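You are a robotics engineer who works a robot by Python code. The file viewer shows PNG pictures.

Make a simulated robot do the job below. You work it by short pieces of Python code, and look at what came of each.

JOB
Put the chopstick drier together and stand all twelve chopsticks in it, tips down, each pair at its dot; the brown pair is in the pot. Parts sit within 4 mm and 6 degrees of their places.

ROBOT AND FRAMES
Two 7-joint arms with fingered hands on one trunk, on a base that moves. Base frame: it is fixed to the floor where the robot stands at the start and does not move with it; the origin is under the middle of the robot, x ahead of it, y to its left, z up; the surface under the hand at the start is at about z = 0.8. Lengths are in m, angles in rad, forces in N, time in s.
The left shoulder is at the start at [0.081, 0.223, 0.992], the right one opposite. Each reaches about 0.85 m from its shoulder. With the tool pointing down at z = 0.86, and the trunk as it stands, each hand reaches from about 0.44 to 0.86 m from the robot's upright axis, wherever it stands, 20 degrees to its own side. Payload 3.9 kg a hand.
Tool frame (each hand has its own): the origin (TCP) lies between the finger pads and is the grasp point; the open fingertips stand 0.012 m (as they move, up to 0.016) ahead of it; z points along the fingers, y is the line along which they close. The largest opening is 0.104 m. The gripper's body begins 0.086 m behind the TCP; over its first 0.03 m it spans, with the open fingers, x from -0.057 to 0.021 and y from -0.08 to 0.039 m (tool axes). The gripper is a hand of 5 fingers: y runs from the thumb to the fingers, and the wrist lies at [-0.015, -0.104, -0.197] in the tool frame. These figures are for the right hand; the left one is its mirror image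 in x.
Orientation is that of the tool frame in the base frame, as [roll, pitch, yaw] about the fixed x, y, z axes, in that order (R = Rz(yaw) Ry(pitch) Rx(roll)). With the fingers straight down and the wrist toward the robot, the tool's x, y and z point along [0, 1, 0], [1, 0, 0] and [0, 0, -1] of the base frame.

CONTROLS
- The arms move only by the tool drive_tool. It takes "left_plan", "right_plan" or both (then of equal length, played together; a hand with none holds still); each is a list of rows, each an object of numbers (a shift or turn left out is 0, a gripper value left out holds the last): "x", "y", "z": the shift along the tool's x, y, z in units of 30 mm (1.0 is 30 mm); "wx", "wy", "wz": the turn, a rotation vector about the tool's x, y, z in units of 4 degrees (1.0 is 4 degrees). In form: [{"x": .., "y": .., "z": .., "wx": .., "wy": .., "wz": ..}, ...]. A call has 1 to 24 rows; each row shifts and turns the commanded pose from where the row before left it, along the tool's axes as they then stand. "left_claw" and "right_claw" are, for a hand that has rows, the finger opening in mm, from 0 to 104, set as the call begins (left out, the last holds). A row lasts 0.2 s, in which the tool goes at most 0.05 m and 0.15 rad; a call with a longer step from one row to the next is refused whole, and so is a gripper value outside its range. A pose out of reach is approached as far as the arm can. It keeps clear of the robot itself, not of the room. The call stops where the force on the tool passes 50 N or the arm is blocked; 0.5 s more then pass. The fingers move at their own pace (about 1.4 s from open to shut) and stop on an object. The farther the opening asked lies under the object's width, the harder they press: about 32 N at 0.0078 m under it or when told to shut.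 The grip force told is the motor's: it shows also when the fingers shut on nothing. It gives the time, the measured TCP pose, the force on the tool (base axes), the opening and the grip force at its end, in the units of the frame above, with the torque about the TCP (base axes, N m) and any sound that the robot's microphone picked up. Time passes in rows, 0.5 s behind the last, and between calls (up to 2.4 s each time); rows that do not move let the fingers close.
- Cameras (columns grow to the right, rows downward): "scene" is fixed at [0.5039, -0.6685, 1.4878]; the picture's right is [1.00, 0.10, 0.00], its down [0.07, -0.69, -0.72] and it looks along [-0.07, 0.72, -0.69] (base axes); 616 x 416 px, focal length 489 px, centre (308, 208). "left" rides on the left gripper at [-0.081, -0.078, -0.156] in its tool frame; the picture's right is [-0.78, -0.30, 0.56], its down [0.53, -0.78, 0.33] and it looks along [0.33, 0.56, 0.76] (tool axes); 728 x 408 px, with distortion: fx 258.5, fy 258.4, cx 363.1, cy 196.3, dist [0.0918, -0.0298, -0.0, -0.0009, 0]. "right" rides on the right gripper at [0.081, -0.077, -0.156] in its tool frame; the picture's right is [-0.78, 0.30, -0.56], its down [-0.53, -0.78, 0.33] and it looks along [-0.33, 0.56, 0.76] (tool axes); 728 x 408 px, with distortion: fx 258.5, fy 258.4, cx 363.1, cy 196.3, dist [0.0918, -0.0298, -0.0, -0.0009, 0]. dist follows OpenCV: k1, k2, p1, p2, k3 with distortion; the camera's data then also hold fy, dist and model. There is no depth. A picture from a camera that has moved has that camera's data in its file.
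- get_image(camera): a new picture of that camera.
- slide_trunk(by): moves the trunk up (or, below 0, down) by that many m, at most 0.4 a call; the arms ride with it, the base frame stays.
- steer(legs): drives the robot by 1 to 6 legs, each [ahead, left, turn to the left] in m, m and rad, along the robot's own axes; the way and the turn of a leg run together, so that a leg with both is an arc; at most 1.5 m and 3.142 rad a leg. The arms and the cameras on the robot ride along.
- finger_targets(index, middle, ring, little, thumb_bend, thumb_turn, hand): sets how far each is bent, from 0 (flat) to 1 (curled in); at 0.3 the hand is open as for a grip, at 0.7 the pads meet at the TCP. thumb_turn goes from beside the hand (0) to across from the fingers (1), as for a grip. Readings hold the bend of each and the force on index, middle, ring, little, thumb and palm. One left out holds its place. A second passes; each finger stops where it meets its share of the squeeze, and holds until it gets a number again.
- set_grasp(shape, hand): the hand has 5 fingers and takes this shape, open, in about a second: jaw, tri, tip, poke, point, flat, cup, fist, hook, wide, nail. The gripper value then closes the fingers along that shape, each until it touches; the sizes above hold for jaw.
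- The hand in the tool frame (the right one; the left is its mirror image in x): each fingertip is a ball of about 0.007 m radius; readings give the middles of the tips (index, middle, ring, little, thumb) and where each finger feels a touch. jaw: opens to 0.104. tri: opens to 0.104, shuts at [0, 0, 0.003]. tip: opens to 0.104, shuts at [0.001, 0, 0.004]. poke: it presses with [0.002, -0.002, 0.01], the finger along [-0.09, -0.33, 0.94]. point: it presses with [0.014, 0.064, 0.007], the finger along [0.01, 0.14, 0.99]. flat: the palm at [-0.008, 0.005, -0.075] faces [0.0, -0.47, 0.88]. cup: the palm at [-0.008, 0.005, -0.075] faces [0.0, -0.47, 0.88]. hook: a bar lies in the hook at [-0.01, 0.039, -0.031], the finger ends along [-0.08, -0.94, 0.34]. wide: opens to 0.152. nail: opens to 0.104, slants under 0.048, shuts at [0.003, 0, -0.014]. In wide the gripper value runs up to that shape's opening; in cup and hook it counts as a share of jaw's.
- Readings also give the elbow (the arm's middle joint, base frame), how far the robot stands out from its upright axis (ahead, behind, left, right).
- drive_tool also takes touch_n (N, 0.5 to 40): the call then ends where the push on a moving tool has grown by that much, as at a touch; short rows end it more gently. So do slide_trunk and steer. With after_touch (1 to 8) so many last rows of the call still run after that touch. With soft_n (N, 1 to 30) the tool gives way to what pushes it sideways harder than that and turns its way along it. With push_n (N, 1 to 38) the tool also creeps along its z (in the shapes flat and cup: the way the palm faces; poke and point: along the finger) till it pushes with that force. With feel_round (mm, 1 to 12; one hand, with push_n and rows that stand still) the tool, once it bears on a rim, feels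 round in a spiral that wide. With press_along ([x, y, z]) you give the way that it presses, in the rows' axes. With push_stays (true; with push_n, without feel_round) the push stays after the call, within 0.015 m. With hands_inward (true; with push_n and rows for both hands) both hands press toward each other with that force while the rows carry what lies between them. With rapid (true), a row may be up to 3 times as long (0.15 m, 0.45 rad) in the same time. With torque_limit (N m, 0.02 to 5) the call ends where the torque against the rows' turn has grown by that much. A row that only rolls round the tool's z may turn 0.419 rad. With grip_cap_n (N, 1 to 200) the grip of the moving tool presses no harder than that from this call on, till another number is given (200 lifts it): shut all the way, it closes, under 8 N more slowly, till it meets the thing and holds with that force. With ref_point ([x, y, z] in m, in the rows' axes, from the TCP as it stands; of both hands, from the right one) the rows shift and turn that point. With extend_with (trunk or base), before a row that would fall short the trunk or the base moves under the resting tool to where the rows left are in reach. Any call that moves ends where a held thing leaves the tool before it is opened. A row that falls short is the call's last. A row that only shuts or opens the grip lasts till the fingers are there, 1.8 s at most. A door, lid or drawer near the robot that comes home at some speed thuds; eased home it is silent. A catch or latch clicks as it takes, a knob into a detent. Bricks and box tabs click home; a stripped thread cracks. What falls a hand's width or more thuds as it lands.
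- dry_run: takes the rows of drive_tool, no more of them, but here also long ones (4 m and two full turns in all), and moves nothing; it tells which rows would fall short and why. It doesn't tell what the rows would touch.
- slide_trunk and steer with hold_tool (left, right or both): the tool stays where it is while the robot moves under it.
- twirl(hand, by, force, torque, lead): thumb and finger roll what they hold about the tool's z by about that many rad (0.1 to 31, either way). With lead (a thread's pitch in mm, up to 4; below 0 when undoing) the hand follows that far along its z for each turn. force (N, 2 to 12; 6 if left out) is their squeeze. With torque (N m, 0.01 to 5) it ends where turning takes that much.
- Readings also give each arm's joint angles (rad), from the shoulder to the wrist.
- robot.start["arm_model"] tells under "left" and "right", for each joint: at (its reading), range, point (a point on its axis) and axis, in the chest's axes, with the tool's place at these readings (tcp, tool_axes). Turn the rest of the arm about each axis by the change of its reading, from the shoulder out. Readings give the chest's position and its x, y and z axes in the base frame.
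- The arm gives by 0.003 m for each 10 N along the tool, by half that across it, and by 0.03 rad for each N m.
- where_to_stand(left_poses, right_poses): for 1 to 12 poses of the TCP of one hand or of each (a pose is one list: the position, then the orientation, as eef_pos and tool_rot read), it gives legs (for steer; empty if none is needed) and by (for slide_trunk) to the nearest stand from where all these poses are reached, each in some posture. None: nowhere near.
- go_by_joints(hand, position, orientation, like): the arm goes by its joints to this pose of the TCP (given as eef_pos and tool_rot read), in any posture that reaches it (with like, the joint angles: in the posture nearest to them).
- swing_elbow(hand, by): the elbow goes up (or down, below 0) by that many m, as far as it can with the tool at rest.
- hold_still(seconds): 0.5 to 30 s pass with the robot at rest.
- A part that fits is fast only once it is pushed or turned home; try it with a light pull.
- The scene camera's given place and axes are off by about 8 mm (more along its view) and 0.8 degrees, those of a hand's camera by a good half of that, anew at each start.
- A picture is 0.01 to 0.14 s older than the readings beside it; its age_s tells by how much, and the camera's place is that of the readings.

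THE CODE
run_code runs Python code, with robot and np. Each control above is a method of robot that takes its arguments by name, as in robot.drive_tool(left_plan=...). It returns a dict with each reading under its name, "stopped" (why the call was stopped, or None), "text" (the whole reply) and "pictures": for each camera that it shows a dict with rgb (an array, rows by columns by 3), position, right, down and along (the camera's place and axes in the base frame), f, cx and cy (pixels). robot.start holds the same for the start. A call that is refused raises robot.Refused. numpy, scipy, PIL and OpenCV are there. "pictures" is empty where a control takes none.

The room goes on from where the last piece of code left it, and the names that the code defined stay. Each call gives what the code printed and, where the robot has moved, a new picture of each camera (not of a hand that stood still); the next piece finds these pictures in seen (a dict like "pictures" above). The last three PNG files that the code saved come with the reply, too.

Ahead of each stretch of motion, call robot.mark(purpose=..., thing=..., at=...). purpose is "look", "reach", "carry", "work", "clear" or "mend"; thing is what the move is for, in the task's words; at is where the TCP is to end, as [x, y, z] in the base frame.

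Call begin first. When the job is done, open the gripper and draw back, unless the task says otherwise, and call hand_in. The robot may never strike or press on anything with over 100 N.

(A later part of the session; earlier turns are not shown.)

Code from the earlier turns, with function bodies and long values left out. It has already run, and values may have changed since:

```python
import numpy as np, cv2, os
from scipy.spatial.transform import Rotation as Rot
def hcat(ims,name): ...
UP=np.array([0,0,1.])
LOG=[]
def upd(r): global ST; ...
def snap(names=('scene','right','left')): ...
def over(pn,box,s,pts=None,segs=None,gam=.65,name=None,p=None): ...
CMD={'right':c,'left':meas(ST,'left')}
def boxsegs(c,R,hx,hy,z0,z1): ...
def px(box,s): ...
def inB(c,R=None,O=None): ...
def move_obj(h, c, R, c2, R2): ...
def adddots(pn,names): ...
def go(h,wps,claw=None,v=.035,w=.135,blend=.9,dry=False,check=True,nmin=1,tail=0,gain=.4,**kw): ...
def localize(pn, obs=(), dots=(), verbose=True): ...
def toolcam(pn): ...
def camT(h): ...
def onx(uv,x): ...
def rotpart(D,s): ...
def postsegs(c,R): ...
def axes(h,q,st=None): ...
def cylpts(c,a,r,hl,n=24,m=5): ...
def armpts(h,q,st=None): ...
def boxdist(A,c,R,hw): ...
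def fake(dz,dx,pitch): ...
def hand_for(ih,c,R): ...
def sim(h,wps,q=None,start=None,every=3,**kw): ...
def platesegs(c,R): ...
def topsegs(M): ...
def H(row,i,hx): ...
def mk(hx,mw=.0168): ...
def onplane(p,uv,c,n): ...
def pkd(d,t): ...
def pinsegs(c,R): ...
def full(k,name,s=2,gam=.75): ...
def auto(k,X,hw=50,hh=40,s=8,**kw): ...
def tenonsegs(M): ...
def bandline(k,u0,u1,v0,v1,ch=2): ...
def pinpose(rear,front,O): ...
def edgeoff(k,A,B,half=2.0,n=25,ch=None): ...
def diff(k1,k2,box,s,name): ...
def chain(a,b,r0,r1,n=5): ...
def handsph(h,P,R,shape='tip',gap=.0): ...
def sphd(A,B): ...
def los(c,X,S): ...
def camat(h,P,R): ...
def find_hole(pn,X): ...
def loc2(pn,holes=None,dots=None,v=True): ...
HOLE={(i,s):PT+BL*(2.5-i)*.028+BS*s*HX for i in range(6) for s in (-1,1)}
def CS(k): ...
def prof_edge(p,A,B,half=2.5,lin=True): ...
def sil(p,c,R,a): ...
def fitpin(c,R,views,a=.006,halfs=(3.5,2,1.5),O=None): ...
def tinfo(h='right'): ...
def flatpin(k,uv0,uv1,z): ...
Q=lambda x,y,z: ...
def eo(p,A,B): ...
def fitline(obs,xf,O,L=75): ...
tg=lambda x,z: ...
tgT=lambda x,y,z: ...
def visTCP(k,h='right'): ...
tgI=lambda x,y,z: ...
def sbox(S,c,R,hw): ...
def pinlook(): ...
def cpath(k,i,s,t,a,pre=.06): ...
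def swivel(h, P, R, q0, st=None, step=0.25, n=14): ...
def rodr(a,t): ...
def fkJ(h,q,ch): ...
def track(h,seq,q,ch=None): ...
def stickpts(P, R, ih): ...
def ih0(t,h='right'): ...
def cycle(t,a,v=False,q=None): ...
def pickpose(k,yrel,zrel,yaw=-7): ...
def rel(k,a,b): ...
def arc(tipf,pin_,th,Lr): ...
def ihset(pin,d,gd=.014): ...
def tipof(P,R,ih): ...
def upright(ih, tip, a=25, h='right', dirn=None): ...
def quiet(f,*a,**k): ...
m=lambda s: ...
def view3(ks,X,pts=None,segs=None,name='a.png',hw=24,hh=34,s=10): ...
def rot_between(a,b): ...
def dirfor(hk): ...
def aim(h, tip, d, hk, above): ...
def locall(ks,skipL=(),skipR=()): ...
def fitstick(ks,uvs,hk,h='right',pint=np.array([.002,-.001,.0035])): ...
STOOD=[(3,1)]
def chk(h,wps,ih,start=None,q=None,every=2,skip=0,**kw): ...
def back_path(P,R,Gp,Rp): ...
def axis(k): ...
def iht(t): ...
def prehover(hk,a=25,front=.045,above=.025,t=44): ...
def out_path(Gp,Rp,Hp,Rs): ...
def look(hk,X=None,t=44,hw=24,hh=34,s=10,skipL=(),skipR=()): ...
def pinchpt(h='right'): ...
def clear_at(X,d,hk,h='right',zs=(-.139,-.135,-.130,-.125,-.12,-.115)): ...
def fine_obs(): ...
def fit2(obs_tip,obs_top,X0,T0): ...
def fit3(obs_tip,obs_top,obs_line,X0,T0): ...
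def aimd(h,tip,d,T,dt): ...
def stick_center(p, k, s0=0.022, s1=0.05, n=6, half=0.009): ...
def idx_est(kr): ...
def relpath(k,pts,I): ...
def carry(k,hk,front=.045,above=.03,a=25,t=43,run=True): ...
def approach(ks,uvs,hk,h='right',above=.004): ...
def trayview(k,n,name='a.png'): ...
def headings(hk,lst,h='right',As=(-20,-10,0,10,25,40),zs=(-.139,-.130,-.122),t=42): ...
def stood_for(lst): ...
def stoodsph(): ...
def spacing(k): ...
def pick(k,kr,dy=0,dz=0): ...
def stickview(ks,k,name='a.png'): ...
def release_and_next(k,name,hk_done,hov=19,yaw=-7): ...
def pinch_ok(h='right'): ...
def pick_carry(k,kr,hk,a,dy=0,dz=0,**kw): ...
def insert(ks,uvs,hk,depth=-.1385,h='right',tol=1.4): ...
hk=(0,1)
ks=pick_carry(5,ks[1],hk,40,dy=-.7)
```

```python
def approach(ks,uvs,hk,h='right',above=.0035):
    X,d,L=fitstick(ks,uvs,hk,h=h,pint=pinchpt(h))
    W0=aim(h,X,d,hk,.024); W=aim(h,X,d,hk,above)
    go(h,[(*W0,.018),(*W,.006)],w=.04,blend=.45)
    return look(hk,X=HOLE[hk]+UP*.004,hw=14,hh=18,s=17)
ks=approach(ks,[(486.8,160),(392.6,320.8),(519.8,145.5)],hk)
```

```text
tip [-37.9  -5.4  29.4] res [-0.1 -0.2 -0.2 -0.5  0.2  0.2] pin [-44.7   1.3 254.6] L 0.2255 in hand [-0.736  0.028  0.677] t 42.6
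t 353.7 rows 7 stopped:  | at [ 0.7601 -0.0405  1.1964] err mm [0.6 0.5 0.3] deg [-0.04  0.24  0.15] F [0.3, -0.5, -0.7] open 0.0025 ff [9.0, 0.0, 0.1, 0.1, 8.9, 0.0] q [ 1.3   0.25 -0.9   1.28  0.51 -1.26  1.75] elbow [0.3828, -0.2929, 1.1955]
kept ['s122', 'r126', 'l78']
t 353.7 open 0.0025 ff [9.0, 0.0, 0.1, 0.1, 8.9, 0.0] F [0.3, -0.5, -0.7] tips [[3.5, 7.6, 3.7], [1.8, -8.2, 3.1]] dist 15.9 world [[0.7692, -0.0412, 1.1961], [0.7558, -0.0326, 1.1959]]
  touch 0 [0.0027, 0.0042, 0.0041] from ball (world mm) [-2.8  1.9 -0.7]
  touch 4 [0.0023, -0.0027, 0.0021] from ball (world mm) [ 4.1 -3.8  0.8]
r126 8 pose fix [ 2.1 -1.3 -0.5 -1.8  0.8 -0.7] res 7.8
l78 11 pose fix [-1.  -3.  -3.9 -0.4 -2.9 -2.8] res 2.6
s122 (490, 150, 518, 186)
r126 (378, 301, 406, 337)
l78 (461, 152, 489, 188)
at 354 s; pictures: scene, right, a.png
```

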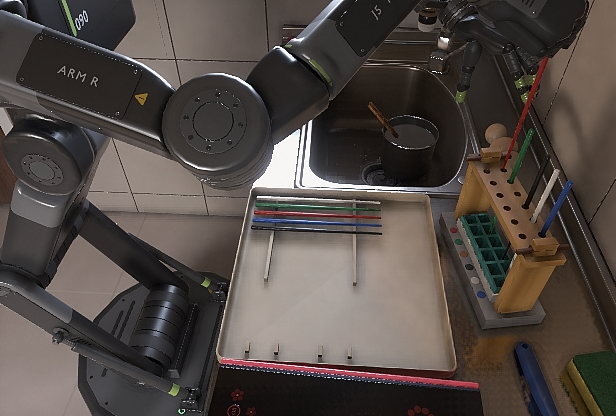

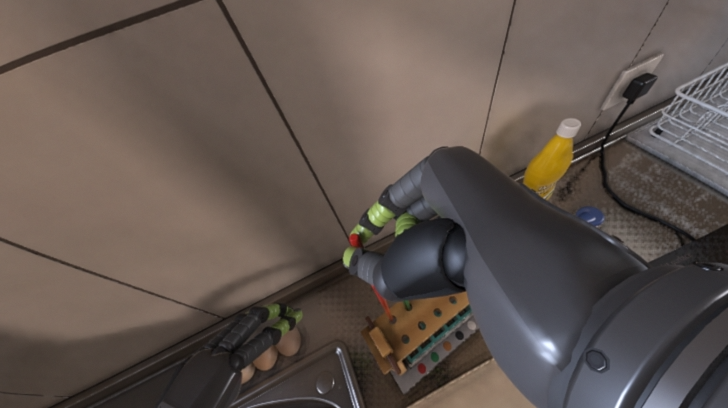

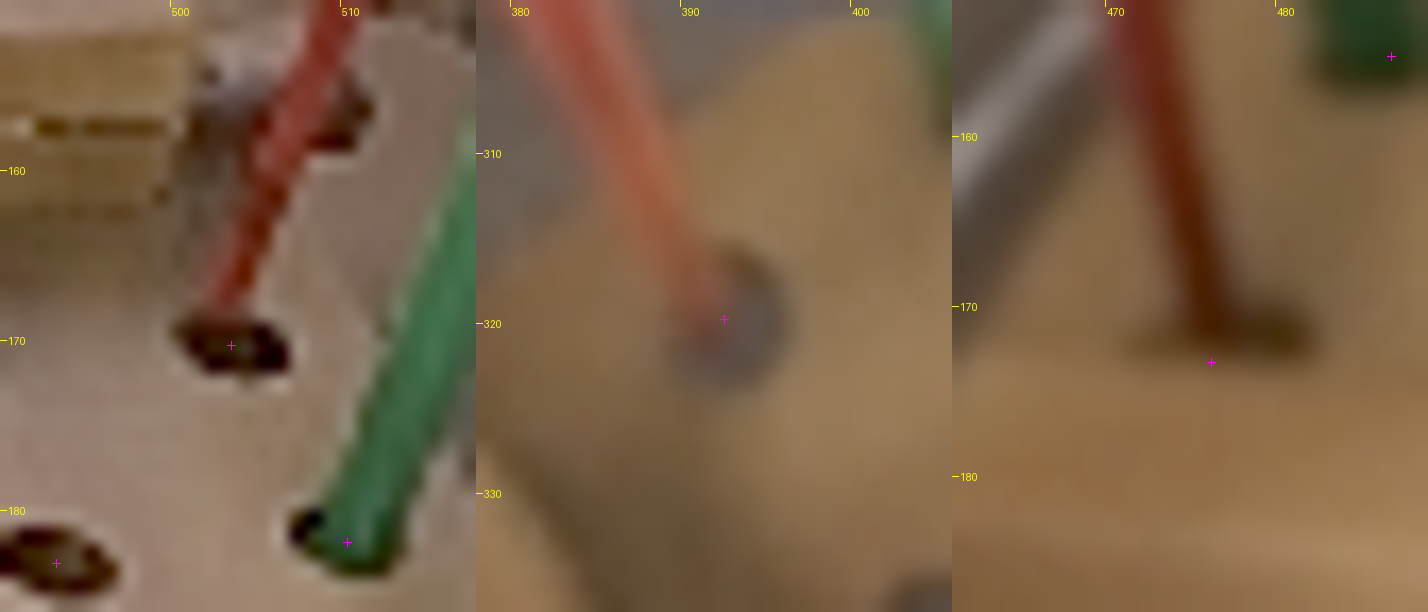

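```python
ks=insert(ks,[(502.9,168.6),(391.8,321.3),(476.6,172)],hk,depth=-.120)
```

```text
tip [-1.5  1.7  3. ] res [-0.  -0.3  0.2 -0.3  0.   0.2] pin [  1.6  -0.5 231.2] L 0.2282 in hand [-0.735  0.025  0.677] t 42.6
{-0.139: -4.2, -0.135: -2.0, -0.13: 0.4, -0.125: 4.0, -0.12: 7.3, -0.115: 10.6}
t 355.2 rows 6 stopped: stopped in row 5 (right hand): the force on the tool changed by as much as was asked; the commanded pose now l | at [ 0.7621 -0.0427  1.1917] err mm [ 1.1 -1.   6.5] deg [ 0.12 -0.04  0.11] F [0.3, 0.7, 1.0] open 0.0024 ff [9.0, 0.0, 0.1, 0.0, 9.0, 0.1] q [ 1.3   0.26 -0.9   1.28  0.5  -1.25  1.74] elbow [0.3832, -0.289, 1.1922]
kept ['s123', 'r127', 'l79']
t 355.2 open 0.0024 ff [9.0, 0.0, 0.1, 0.0, 9.0, 0.1] F [0.3, 0.7, 1.0] tips [[3.5, 7.6, 3.7], [2.6, -8.1, 3.0]] dist 15.7 world [[0.7712, -0.0434, 1.1915], [0.7582, -0.0346, 1.1919]]
  touch 0 [0.002, 0.0049, 0.0044] from ball (world mm) [-2.5  1.3 -1.5]
  touch 4 [0.003, -0.0026, 0.0025] from ball (world mm) [ 4.3 -3.5  0.4]
at 355 s; pictures: scene, right, a.png
```

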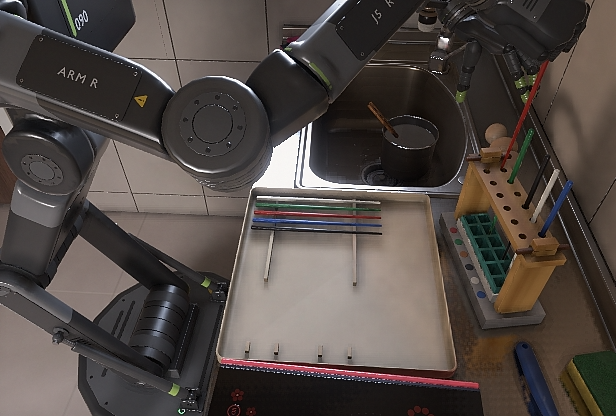

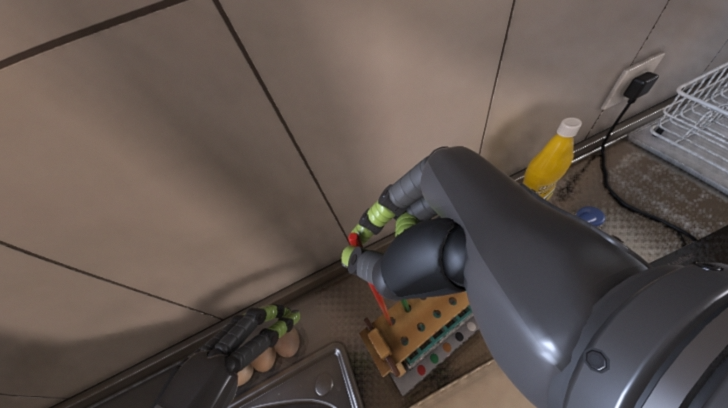

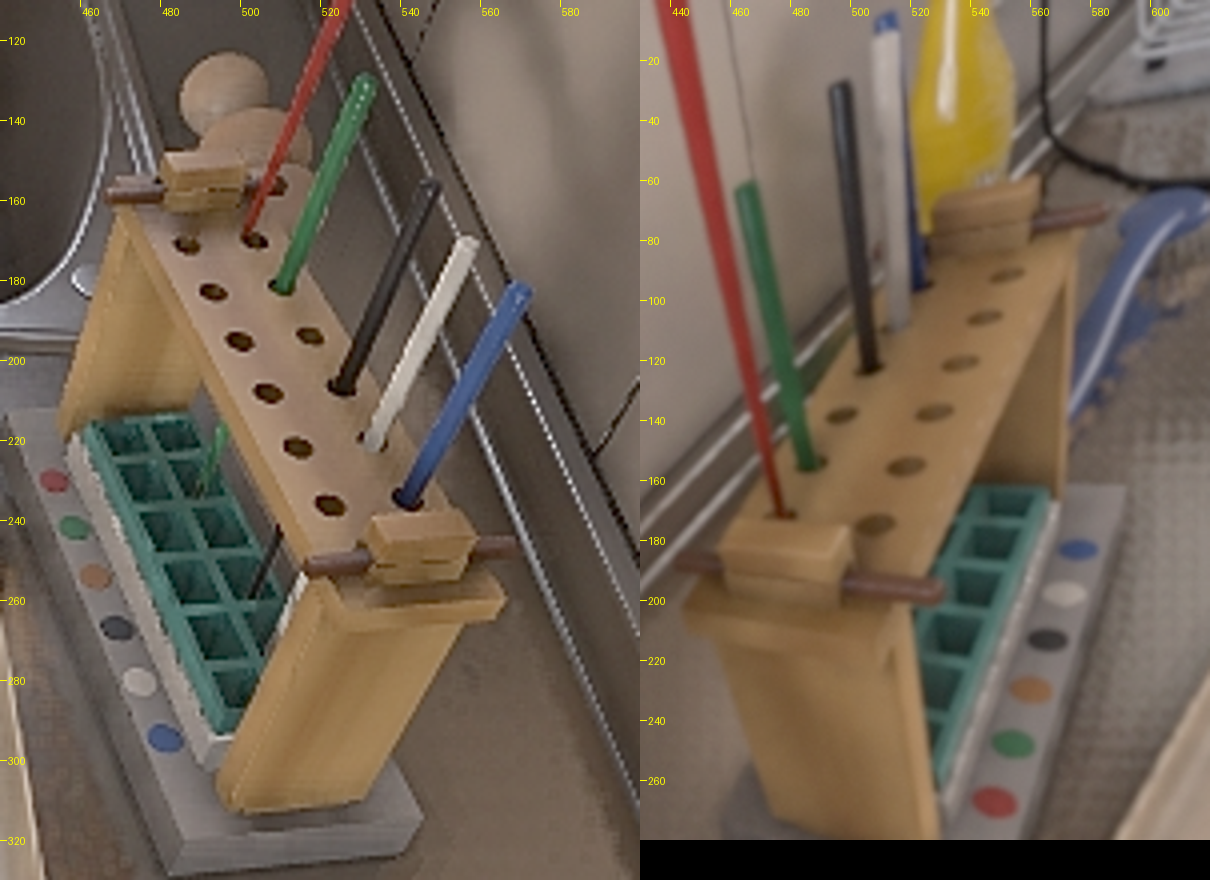

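```python
locall(ks,STOOD+[hk],STOOD+[hk])
view3(ks,HOLE[hk]+UP*.004,pts=HOLE,hw=14,hh=18,s=17)
for k in ('r126',ks[1]):
    Pv,Rv=visTCP(k); print(k,inB(Pv,O=HOLE[hk]),np.degrees(Rot.from_matrix(Rv@visTCP('r126')[1].T).as_rotvec()).round(2))
for l in LOG[-3:]: print(l['time'],l['right_joint angles'],l['right_force'])
a=over('r126',(340,225,420,345),6); b=over(ks[1],(340,225,420,345),6); hcat([a,b],'b.png')
```

```text
r127 8 pose fix [-0.1 -0.5  0.1 -1.7 -0.7 -0.4] res 4.1
l79 11 pose fix [-0.8 -2.5 -3.4 -0.3 -2.8 -2.9] res 2.2
s123 (490, 150, 518, 186)
r127 (377, 302, 405, 338)
l79 (461, 152, 489, 188)
r126 [ -1.8  -3.1 231.5] [0. 0. 0.]
r127 [ -0.5  -5.  228.2] [-0.07 -0.01  0.06]
351.3 [1.274, 0.335, -0.887, 1.545, 0.468, -1.401, 1.813] [0.6, 0.7, -0.5]
353.7 [1.304, 0.253, -0.897, 1.281, 0.506, -1.262, 1.747] [0.3, -0.5, -0.7]
355.2 [1.297, 0.255, -0.895, 1.278, 0.503, -1.253, 1.744] [0.3, 0.7, 1.0]
at 355 s; pictures: a.png, b.png
```

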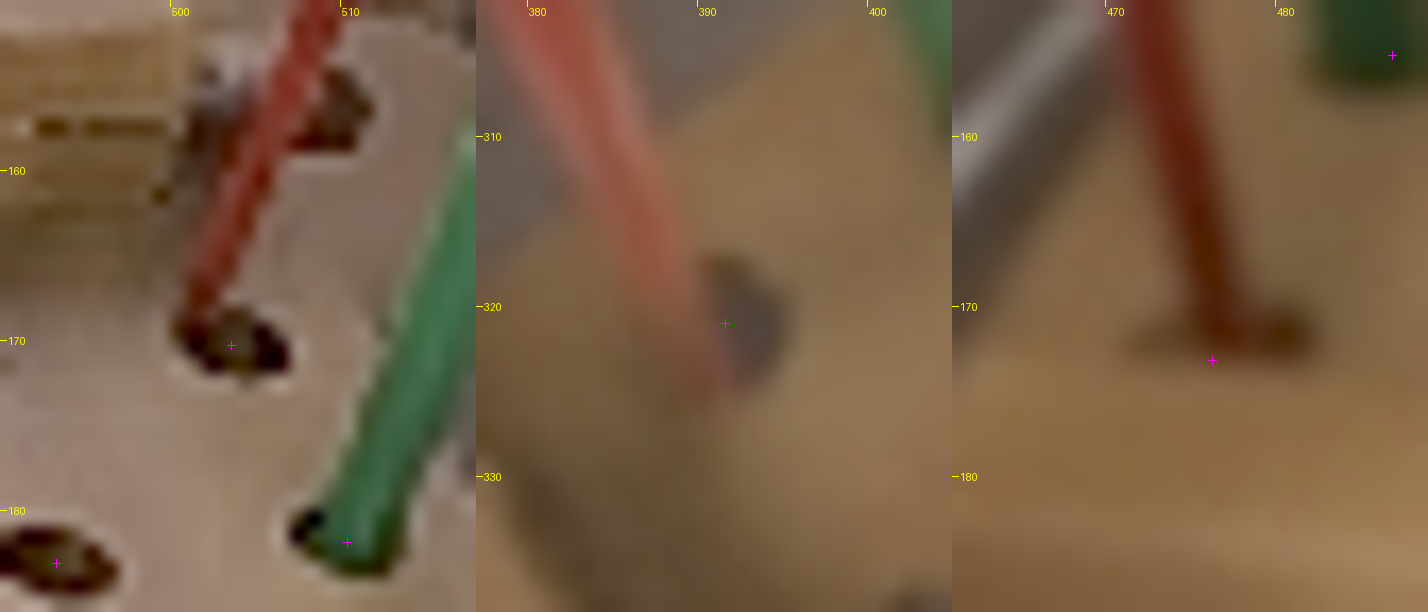

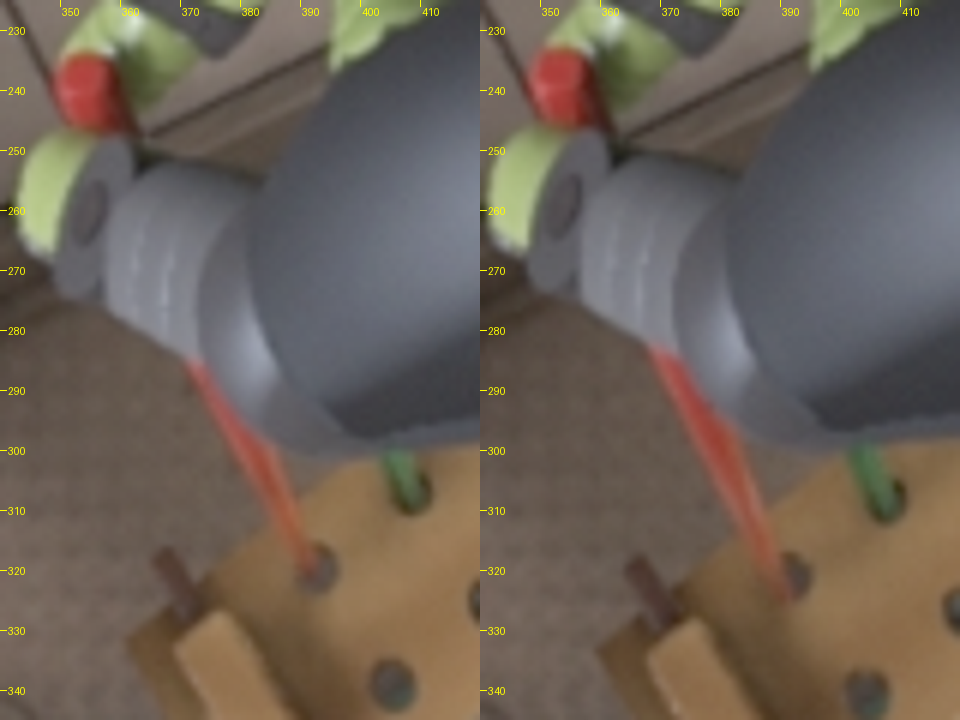

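```python
def recentre(ks,uvs,hk,name,h='right'):
    X,d,L=fitstick(ks,uvs,hk,h=h,pint=pinchpt(h))
    robot.mark(purpose='mend',thing=name+' chopstick',at=(HOLE[hk]+UP*.105).tolist())
    P,R=CMD[h]; lat=(HOLE[hk]-X)*[1,1,0]
    go(h,[(P+UP*.003+lat*.3,R,.002),(P+UP*.003+lat,R,.002)],blend=.3,gain=0)
    return look(hk,X=HOLE[hk]+UP*.004,hw=14,hh=18,s=17)
ks=recentre(ks,[(501.5,169.2),(390.7,324.6),None],hk,'red')
```

```text
tip [-2.4  3.6 -0.5] res [-0.3 -0.  -0.  -0.2] pin [  3.1  -2.2 228.2] L 0.2288 in hand [-0.733  0.005  0.68 ] t 42.8
t 356.5 rows 4 stopped:  | at [ 0.7635 -0.0453  1.1944] err mm [-0.6 -0.5 -0.3] deg [0.04 0.13 0.13] F [0.3, -0.3, 0.4] open 0.0013 ff [9.0, 0.0, 0.1, 0.0, 9.0, 0.1] q [ 1.3   0.25 -0.89  1.26  0.51 -1.25  1.73] elbow [0.382, -0.2927, 1.1955]
kept ['s124', 'r128', 'l80']
t 356.5 open 0.0013 ff [9.0, 0.0, 0.1, 0.0, 9.0, 0.1] F [0.3, -0.3, 0.4] tips [[1.9, 8.2, 4.1], [1.6, -8.7, 3.7]] dist 16.9 world [[0.7725, -0.047, 1.1927], [0.759, -0.0369, 1.1934]]
  touch 0 [0.001, 0.0048, 0.0043] from ball (world mm) [-3.   1.8 -0.7]
  touch 4 [0.0015, -0.0035, 0.0028] from ball (world mm) [ 3.6 -3.8  0.3]
r128 7 pose fix [-0.3  0.2 -0.5 -2.2 -0.4 -0.3] res 0.9
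l80 11 pose fix [-1.  -2.4 -3.7 -0.4 -3.  -2.9] res 3.0
s124 (490, 150, 518, 186)
r128 (377, 305, 405, 341)
l80 (461, 152, 489, 188)
at 357 s; pictures: scene, a.png
```

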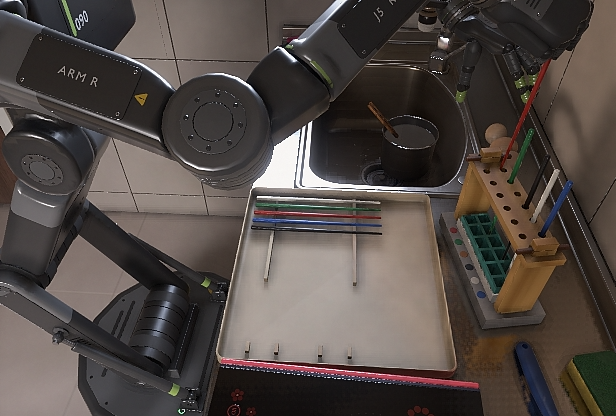

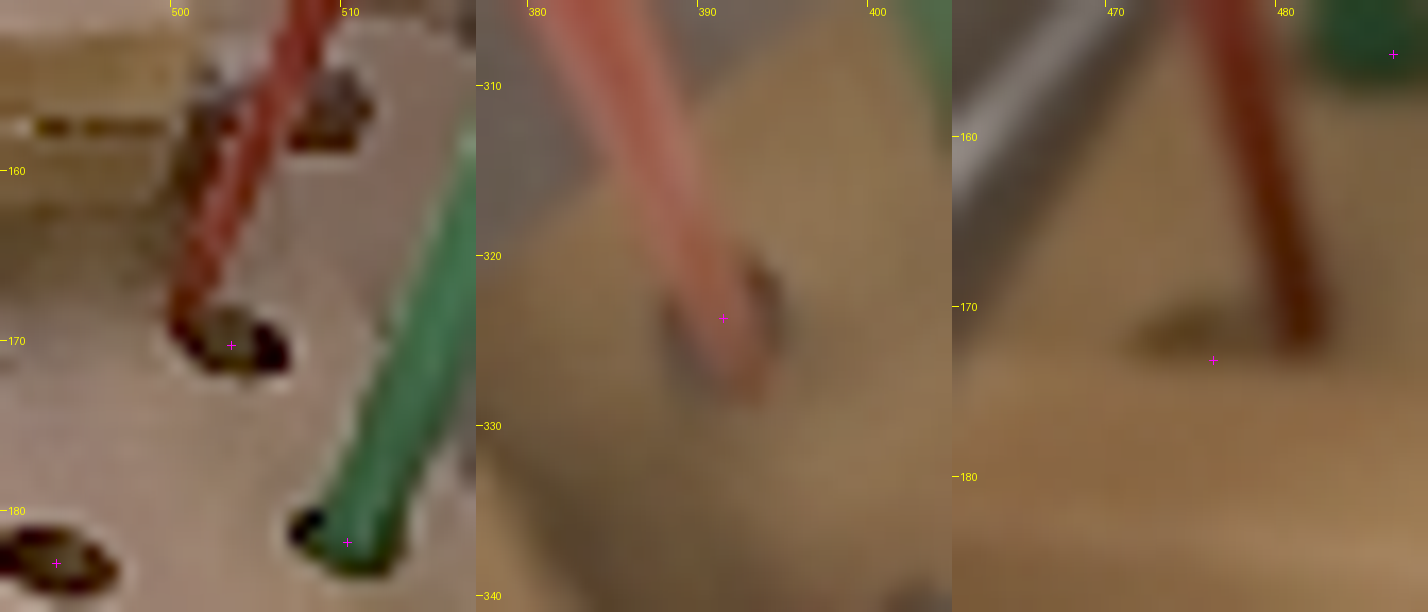

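```python
ims=[over(ks[1],(375,305,405,340),14)]
for i in range(2):
    r=upd(robot.hold_still(seconds=.6)); k2=snap(['right']); ims.append(over(k2[0],(375,305,405,340),14)); tinfo()
hcat(ims,'a.png')
```

```text
kept ['r129']
t 357.1 open 0.0013 ff [9.0, 0.0, 0.1, 0.0, 9.0, 0.0] F [0.3, 0.3, -0.5] tips [[1.9, 8.2, 4.1], [1.6, -8.7, 3.7]] dist 16.9 world [[0.7724, -0.0472, 1.1925], [0.7589, -0.0371, 1.1932]]
  touch 0 [0.0012, 0.0038, 0.0032] from ball (world mm) [-4.1  1.8  0.3]
  touch 4 [0.0012, -0.0032, 0.0027] from ball (world mm) [ 3.7 -4.2  0.2]
kept ['r130']
t 357.7 open 0.0013 ff [9.0, 0.0, 0.0, 0.1, 9.0, 0.0] F [0.6, -0.2, 0.0] tips [[1.9, 8.2, 4.1], [1.6, -8.7, 3.7]] dist 16.9 world [[0.7724, -0.0472, 1.1925], [0.7589, -0.0371, 1.1932]]
  touch 0 [0.0007, 0.004, 0.0031] from ball (world mm) [-4.3  1.4 -0. ]
  touch 4 [0.0006, -0.0034, 0.0034] from ball (world mm) [ 3.6 -4.  -0.7]
at 358 s; pictures: scene, a.png
```

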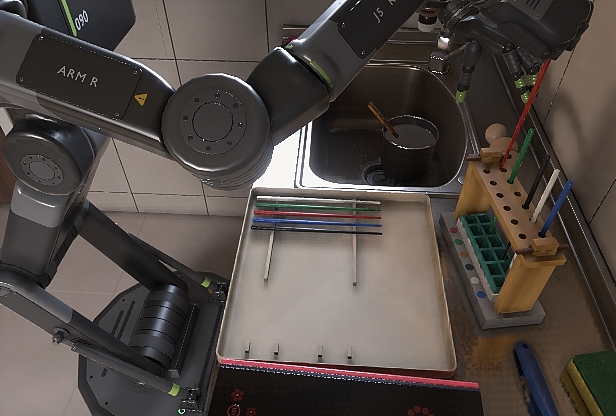

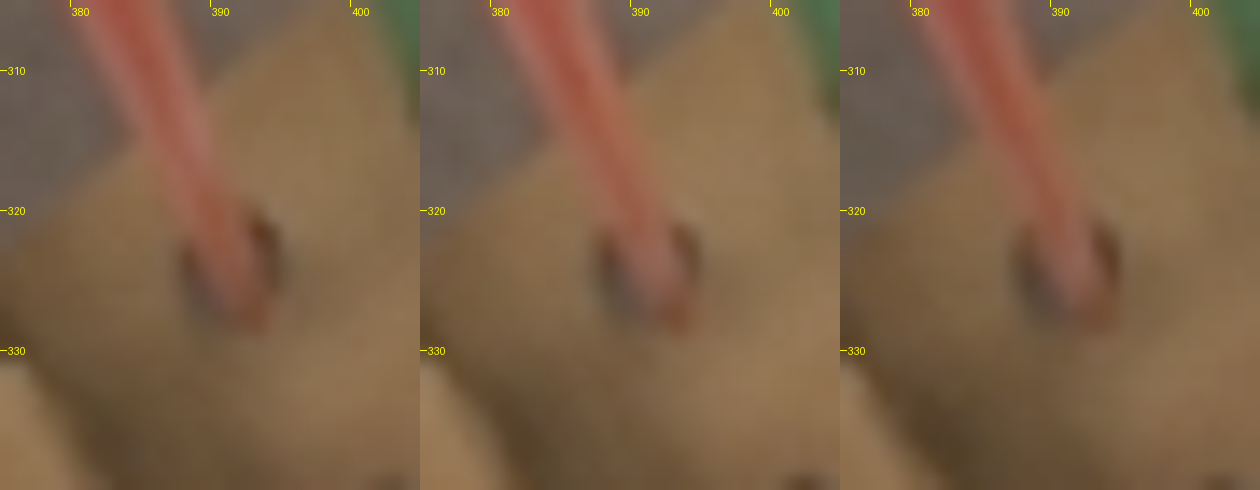

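```python
def shift(ks,uvs,hk,h='right',z=.003):
    X,d,L=fitstick(ks,uvs,hk,h=h,pint=pinchpt(h)); P,R=CMD[h]; v=HOLE[hk]+UP*z-X
    go(h,[(P+v,R,.002)],blend=.3,gain=0)
    return look(hk,X=HOLE[hk]+UP*.004,hw=14,hh=18,s=17)
ks=shift(ks,[(500.6,169.2),(393.4,328.3),(482,173)],hk)
```

```text
tip [-5.9  1.2  1.9] res [-0.5 -0.  -0.  -0.3 -0.1 -0. ] pin [  4.4  -4.6 230.8] L 0.2292 in hand [-0.745 -0.008  0.667] t 41.9
t 358.9 rows 4 stopped:  | at [ 0.7702 -0.0446  1.1963] err mm [0.1 0.2 0.5] deg [0.04 0.13 0.07] F [-1.2, 0.0, 0.1] open 0.002 ff [9.2, 0.1, 0.1, 0.1, 9.2, 0.1] q [ 1.31  0.24 -0.89  1.23  0.51 -1.23  1.72] elbow [0.3837, -0.2858, 1.1986]
kept ['s125', 'r131', 'l81']
t 358.9 open 0.002 ff [9.2, 0.1, 0.1, 0.1, 9.2, 0.1] F [-1.2, 0.0, 0.1] tips [[1.9, 8.2, 4.1], [1.4, -7.7, 3.1]] dist 15.9 world [[0.7792, -0.0463, 1.1946], [0.7662, -0.0373, 1.1955]]
  touch 0 [0.0009, 0.0037, 0.0041] from ball (world mm) [-4.   2.3 -0.5]
  touch 4 [0.0012, -0.0029, 0.0031] from ball (world mm) [ 3.7 -3.1 -0.3]
r131 9 pose fix [ 1.1 -1.7  0.5 -2.4 -0.2 -1.4] res 10.3
l81 11 pose fix [-1.6 -3.7 -3.7 -0.6 -2.8 -2.7] res 4.1
s125 (490, 150, 518, 186)
r131 (379, 309, 407, 345)
l81 (461, 152, 489, 188)
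at 359 s; pictures: scene, right, a.png
```

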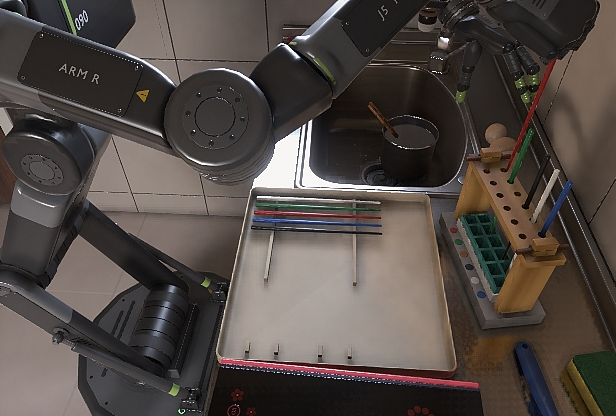

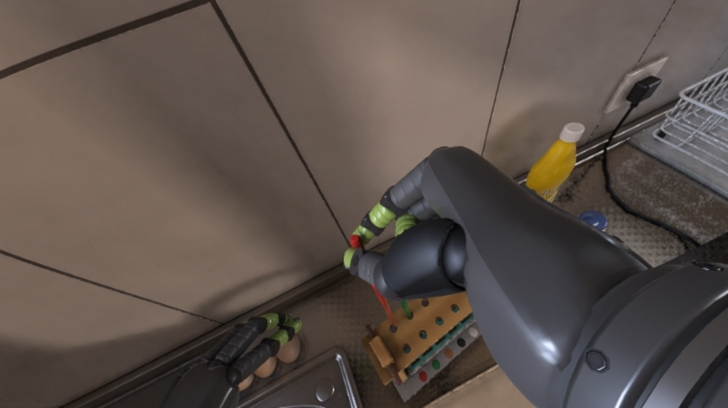

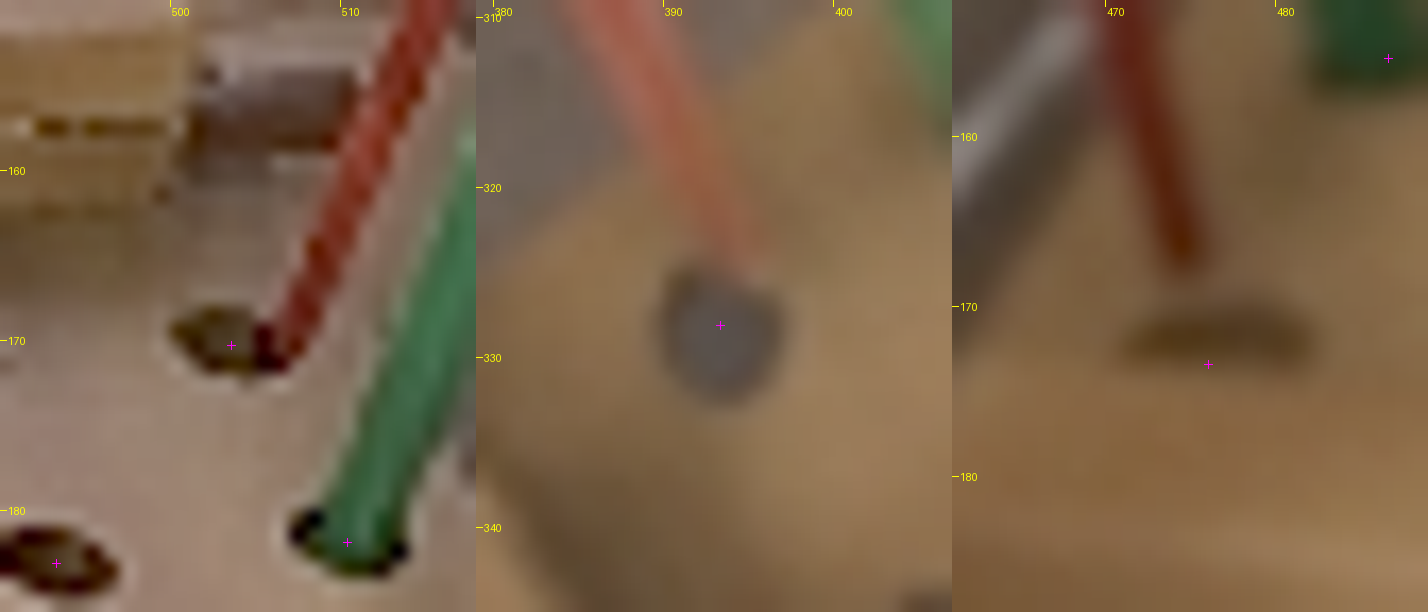

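```python
X,d,L=fitstick(ks,[(506.5,171),(394.6,325),(475,167.7)],hk,pint=pinchpt())
W=aim('right',X,d,hk,.004); print((W[0]-CMD['right'][0]).round(4))
go('right',[(*W,.003)],w=.02,blend=.3,gain=0,grip_cap_n=4,tail=1)
ks=look(hk,X=HOLE[hk]+UP*.004,hw=14,hh=18,s=17)
```

```text
tip [ 1.9 -4.3  3.2] res [-0.2 -0.5  0.2 -0.6  0.2  0.3] pin [ 10.3  -6.9 230.7] L 0.2277 in hand [-0.747  0.01   0.665] t 41.7
[-0.009   0.0052  0.001 ]
t 360.2 rows 6 stopped:  | at [ 0.7611 -0.0403  1.1957] err mm [ 0.  -0.7 -1.1] deg [-0.03  0.17  0.13] F [0.2, 0.7, 0.0] open 0.0034 ff [3.9, 0.0, 0.0, 0.0, 4.0, 0.0] q [ 1.29  0.25 -0.9   1.29  0.47 -1.25  1.75] elbow [0.3832, -0.2871, 1.1908]
kept ['s126', 'r132', 'l82']
t 360.2 open 0.0034 ff [3.9, 0.0, 0.0, 0.0, 4.0, 0.0] F [0.2, 0.7, 0.0] tips [[1.9, 8.2, 4.1], [0.6, -9.5, 3.4]] dist 17.8 world [[0.7702, -0.042, 1.1942], [0.7555, -0.0321, 1.194]]
  touch 0 [0.001, 0.0048, 0.0044] from ball (world mm) [-2.9  1.8 -0.8]
  touch 4 [0.0008, -0.0024, 0.003] from ball (world mm) [ 5.5 -4.5  0.3]
r132 8 pose fix [ 1.1 -1.6 -0.4 -2.5 -0.5 -0.6] res 4.6
l82 11 pose fix [-1.1 -3.  -3.6 -0.5 -3.  -2.9] res 1.9
s126 (490, 150, 518, 186)
r132 (380, 307, 408, 343)
l82 (461, 152, 489, 188)
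at 360 s; pictures: scene, right, a.png
```

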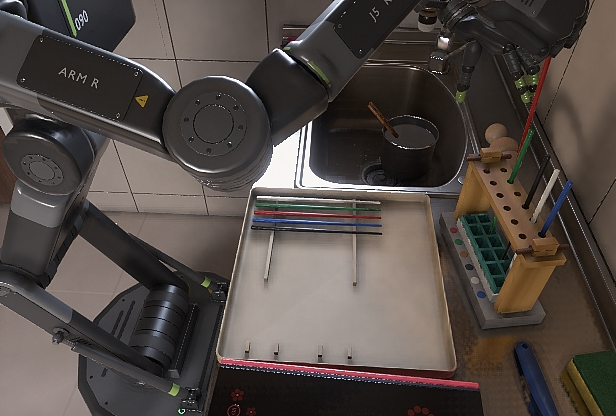

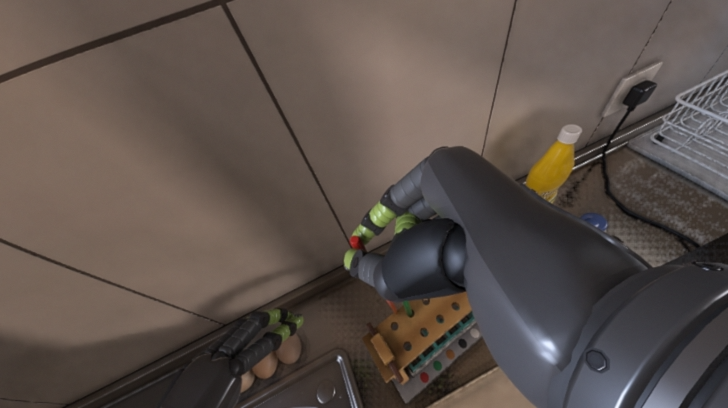

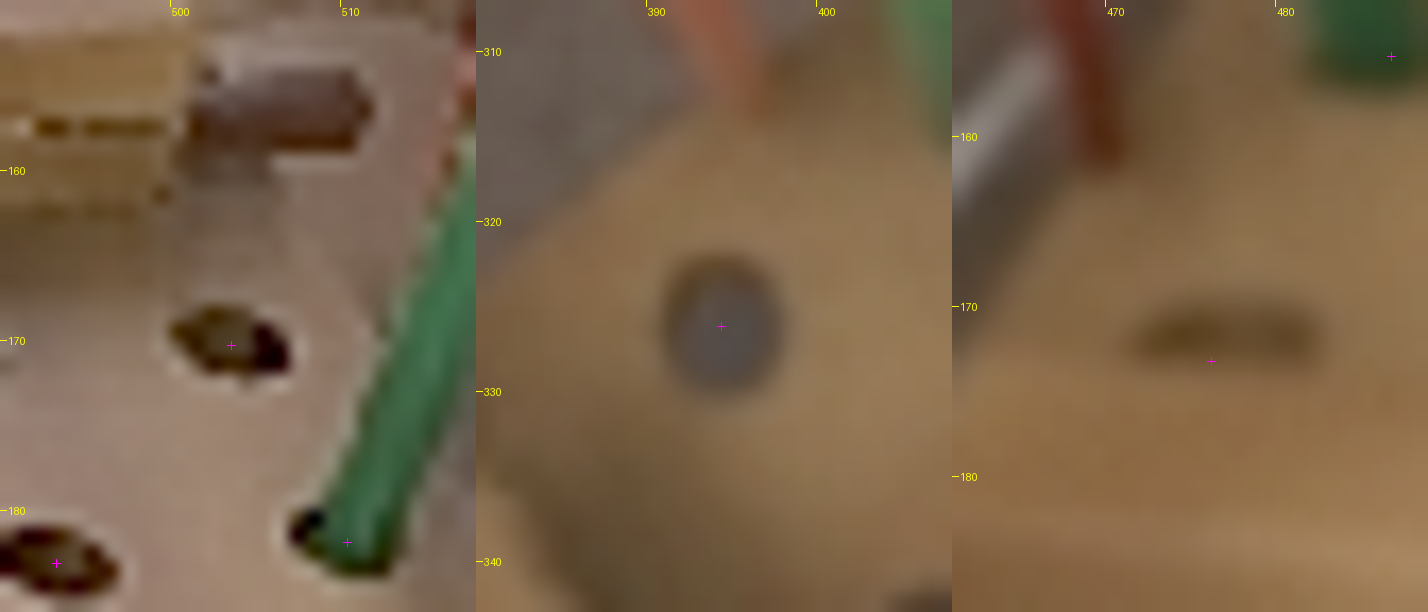

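```python
X,d,L=fitstick(ks,[None,(396.3,313.5),(469.6,161.8)],hk,pint=pinchpt())
W0=aim('right',X,d,hk,.007); W=aim('right',X,d,hk,.003); print((W[0]-CMD['right'][0]).round(4))
go('right',[(*W0,.004),(*W,.003)],w=.025,blend=.3,gain=0)
ks=look(hk,X=HOLE[hk]+UP*.004,hw=14,hh=18,s=17)
```

```text
tip [ 10.1 -11.5   4.6] res [-0.1 -0.   0.1  0. ] pin [  2.5  -0.1 230.6] L 0.2265 in hand [-0.742  0.074  0.666] t 41.7
[-0.      0.0001 -0.0013]
t 361.6 rows 5 stopped:  | at [ 0.7614 -0.04    1.1952] err mm [ 0.3 -0.6 -0.3] deg [-0.07  0.01  0.12] F [0.1, -1.0, -0.5] open 0.0034 ff [4.0, 0.0, 0.0, 0.1, 3.9, 0.1] q [ 1.3   0.24 -0.87  1.26  0.52 -1.26  1.74] elbow [0.382, -0.2877, 1.1942]
kept ['s127', 'r133', 'l83']
t 361.6 open 0.0034 ff [4.0, 0.0, 0.0, 0.1, 3.9, 0.1] F [0.1, -1.0, -0.5] tips [[1.9, 8.2, 4.1], [0.6, -9.5, 3.4]] dist 17.8 world [[0.7704, -0.0416, 1.1932], [0.7557, -0.0317, 1.1941]]
  touch 0 [0.0013, 0.0036, 0.0043] from ball (world mm) [-3.8  2.7 -0.2]
  touch 4 [0.0006, -0.0031, 0.0032] from ball (world mm) [ 4.9 -4.1 -0.4]
r133 6 pose fix [-0.2 -0.4 -0.2 -1.1 -0.1 -0.4] res 0.9
l83 11 pose fix [-1.3 -3.2 -4.1 -0.5 -2.9 -2.8] res 3.2
s127 (490, 150, 518, 186)
r133 (382, 296, 410, 332)
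l83 (461, 152, 489, 188)
at 362 s; pictures: scene, right, a.png
```

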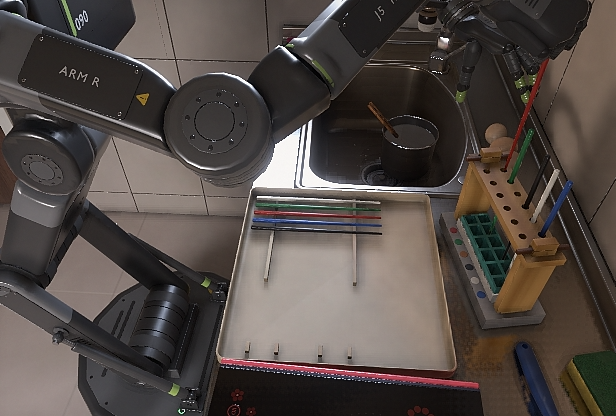

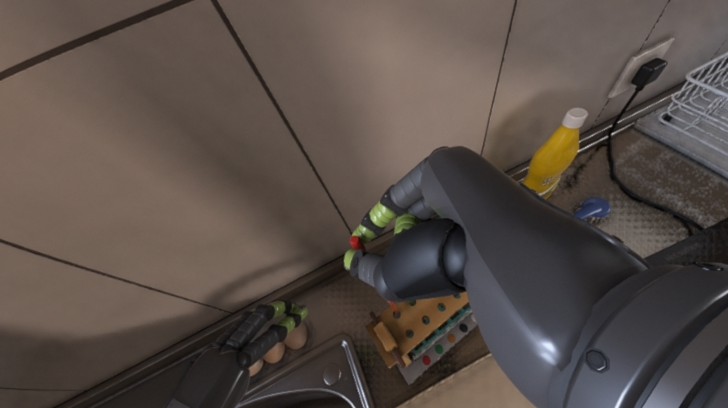

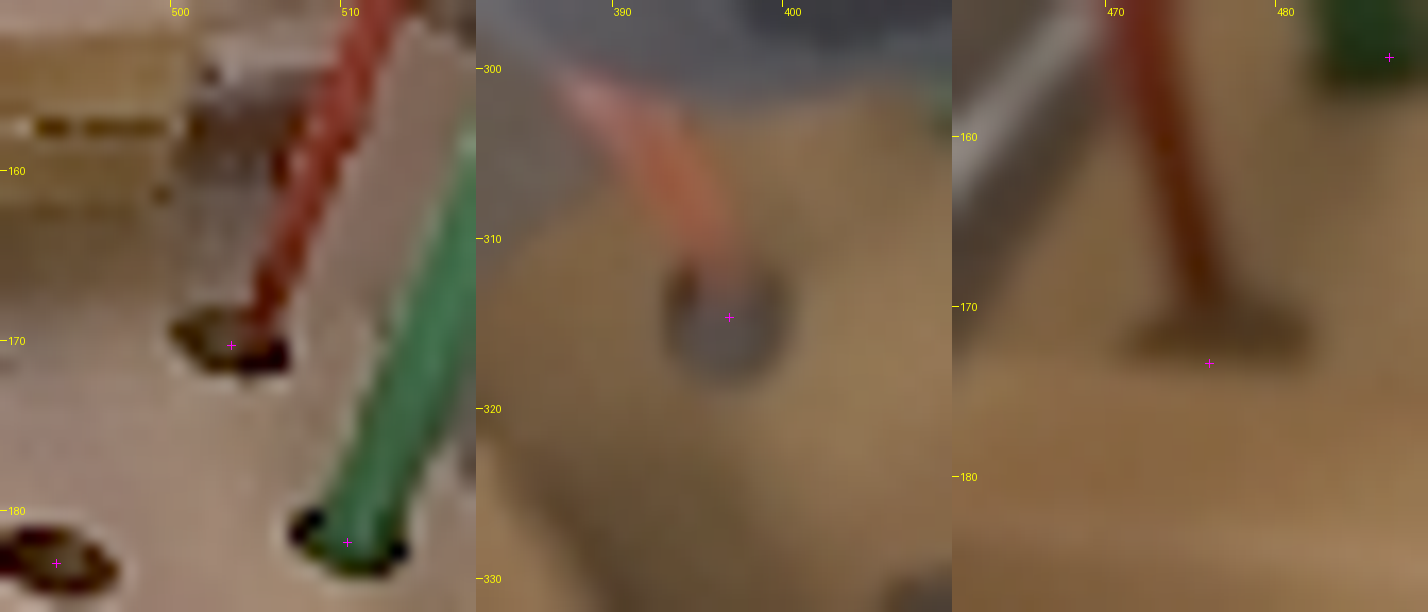

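```python
robot.mark(purpose='carry',thing='red chopstick',at=(HOLE[hk]+UP*.107).tolist())
ks=insert(ks,[(505,170),(396.6,313.5),(476,169.8)],hk,depth=-.120)
```

```text
tip [ 0.5 -1.5  2.9] res [-0.2 -0.5  0.7 -0.3 -0.2  0.3] pin [  2.8   0.1 231.5] L 0.2286 in hand [-0.745  0.078  0.662] t 41.5
{-0.139: -4.8, -0.135: -2.5, -0.13: -0.2, -0.125: 2.9, -0.12: 6.9, -0.115: 10.1}
t 363.1 rows 6 stopped:  | at [ 0.7617 -0.0389  1.1855] err mm [ 1.1 -0.2  0.9] deg [-0.07  0.01  0.12] F [-0.3, -0.2, -0.2] open 0.0034 ff [4.0, 0.0, 0.0, 0.0, 3.9, 0.0] q [ 1.28  0.24 -0.87  1.26  0.51 -1.25  1.74] elbow [0.383, -0.2876, 1.1862]
t 365.2 rows 9 stopped:  | at [ 0.7597 -0.0419  1.0709] err mm [ 0.2 -2.  -1.7] deg [-0.08 -0.04  0.06] F [-0.1, 0.6, -0.9] open 0.0034 ff [3.9, 0.0, 0.0, 0.1, 3.9, 0.0] q [ 1.09  0.26 -0.92  1.26  0.39 -1.07  1.81] elbow [0.3597, -0.2927, 1.1334]
kept ['s128', 'r134', 'l84']
t 365.2 open 0.0034 ff [3.9, 0.0, 0.0, 0.1, 3.9, 0.0] F [-0.1, 0.6, -0.9] tips [[0.9, 8.8, 4.6], [0.6, -9.5, 3.4]] dist 18.3 world [[0.7689, -0.0441, 1.0678], [0.754, -0.0336, 1.0699]]
  touch 0 [0.001, 0.0043, 0.0043] from ball (world mm) [-3.6  2.7  0.7]
  touch 4 [0.0014, -0.0032, 0.0032] from ball (world mm) [ 5.2 -3.6  0.2]
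at 365 s; pictures: scene, right, a.png
```

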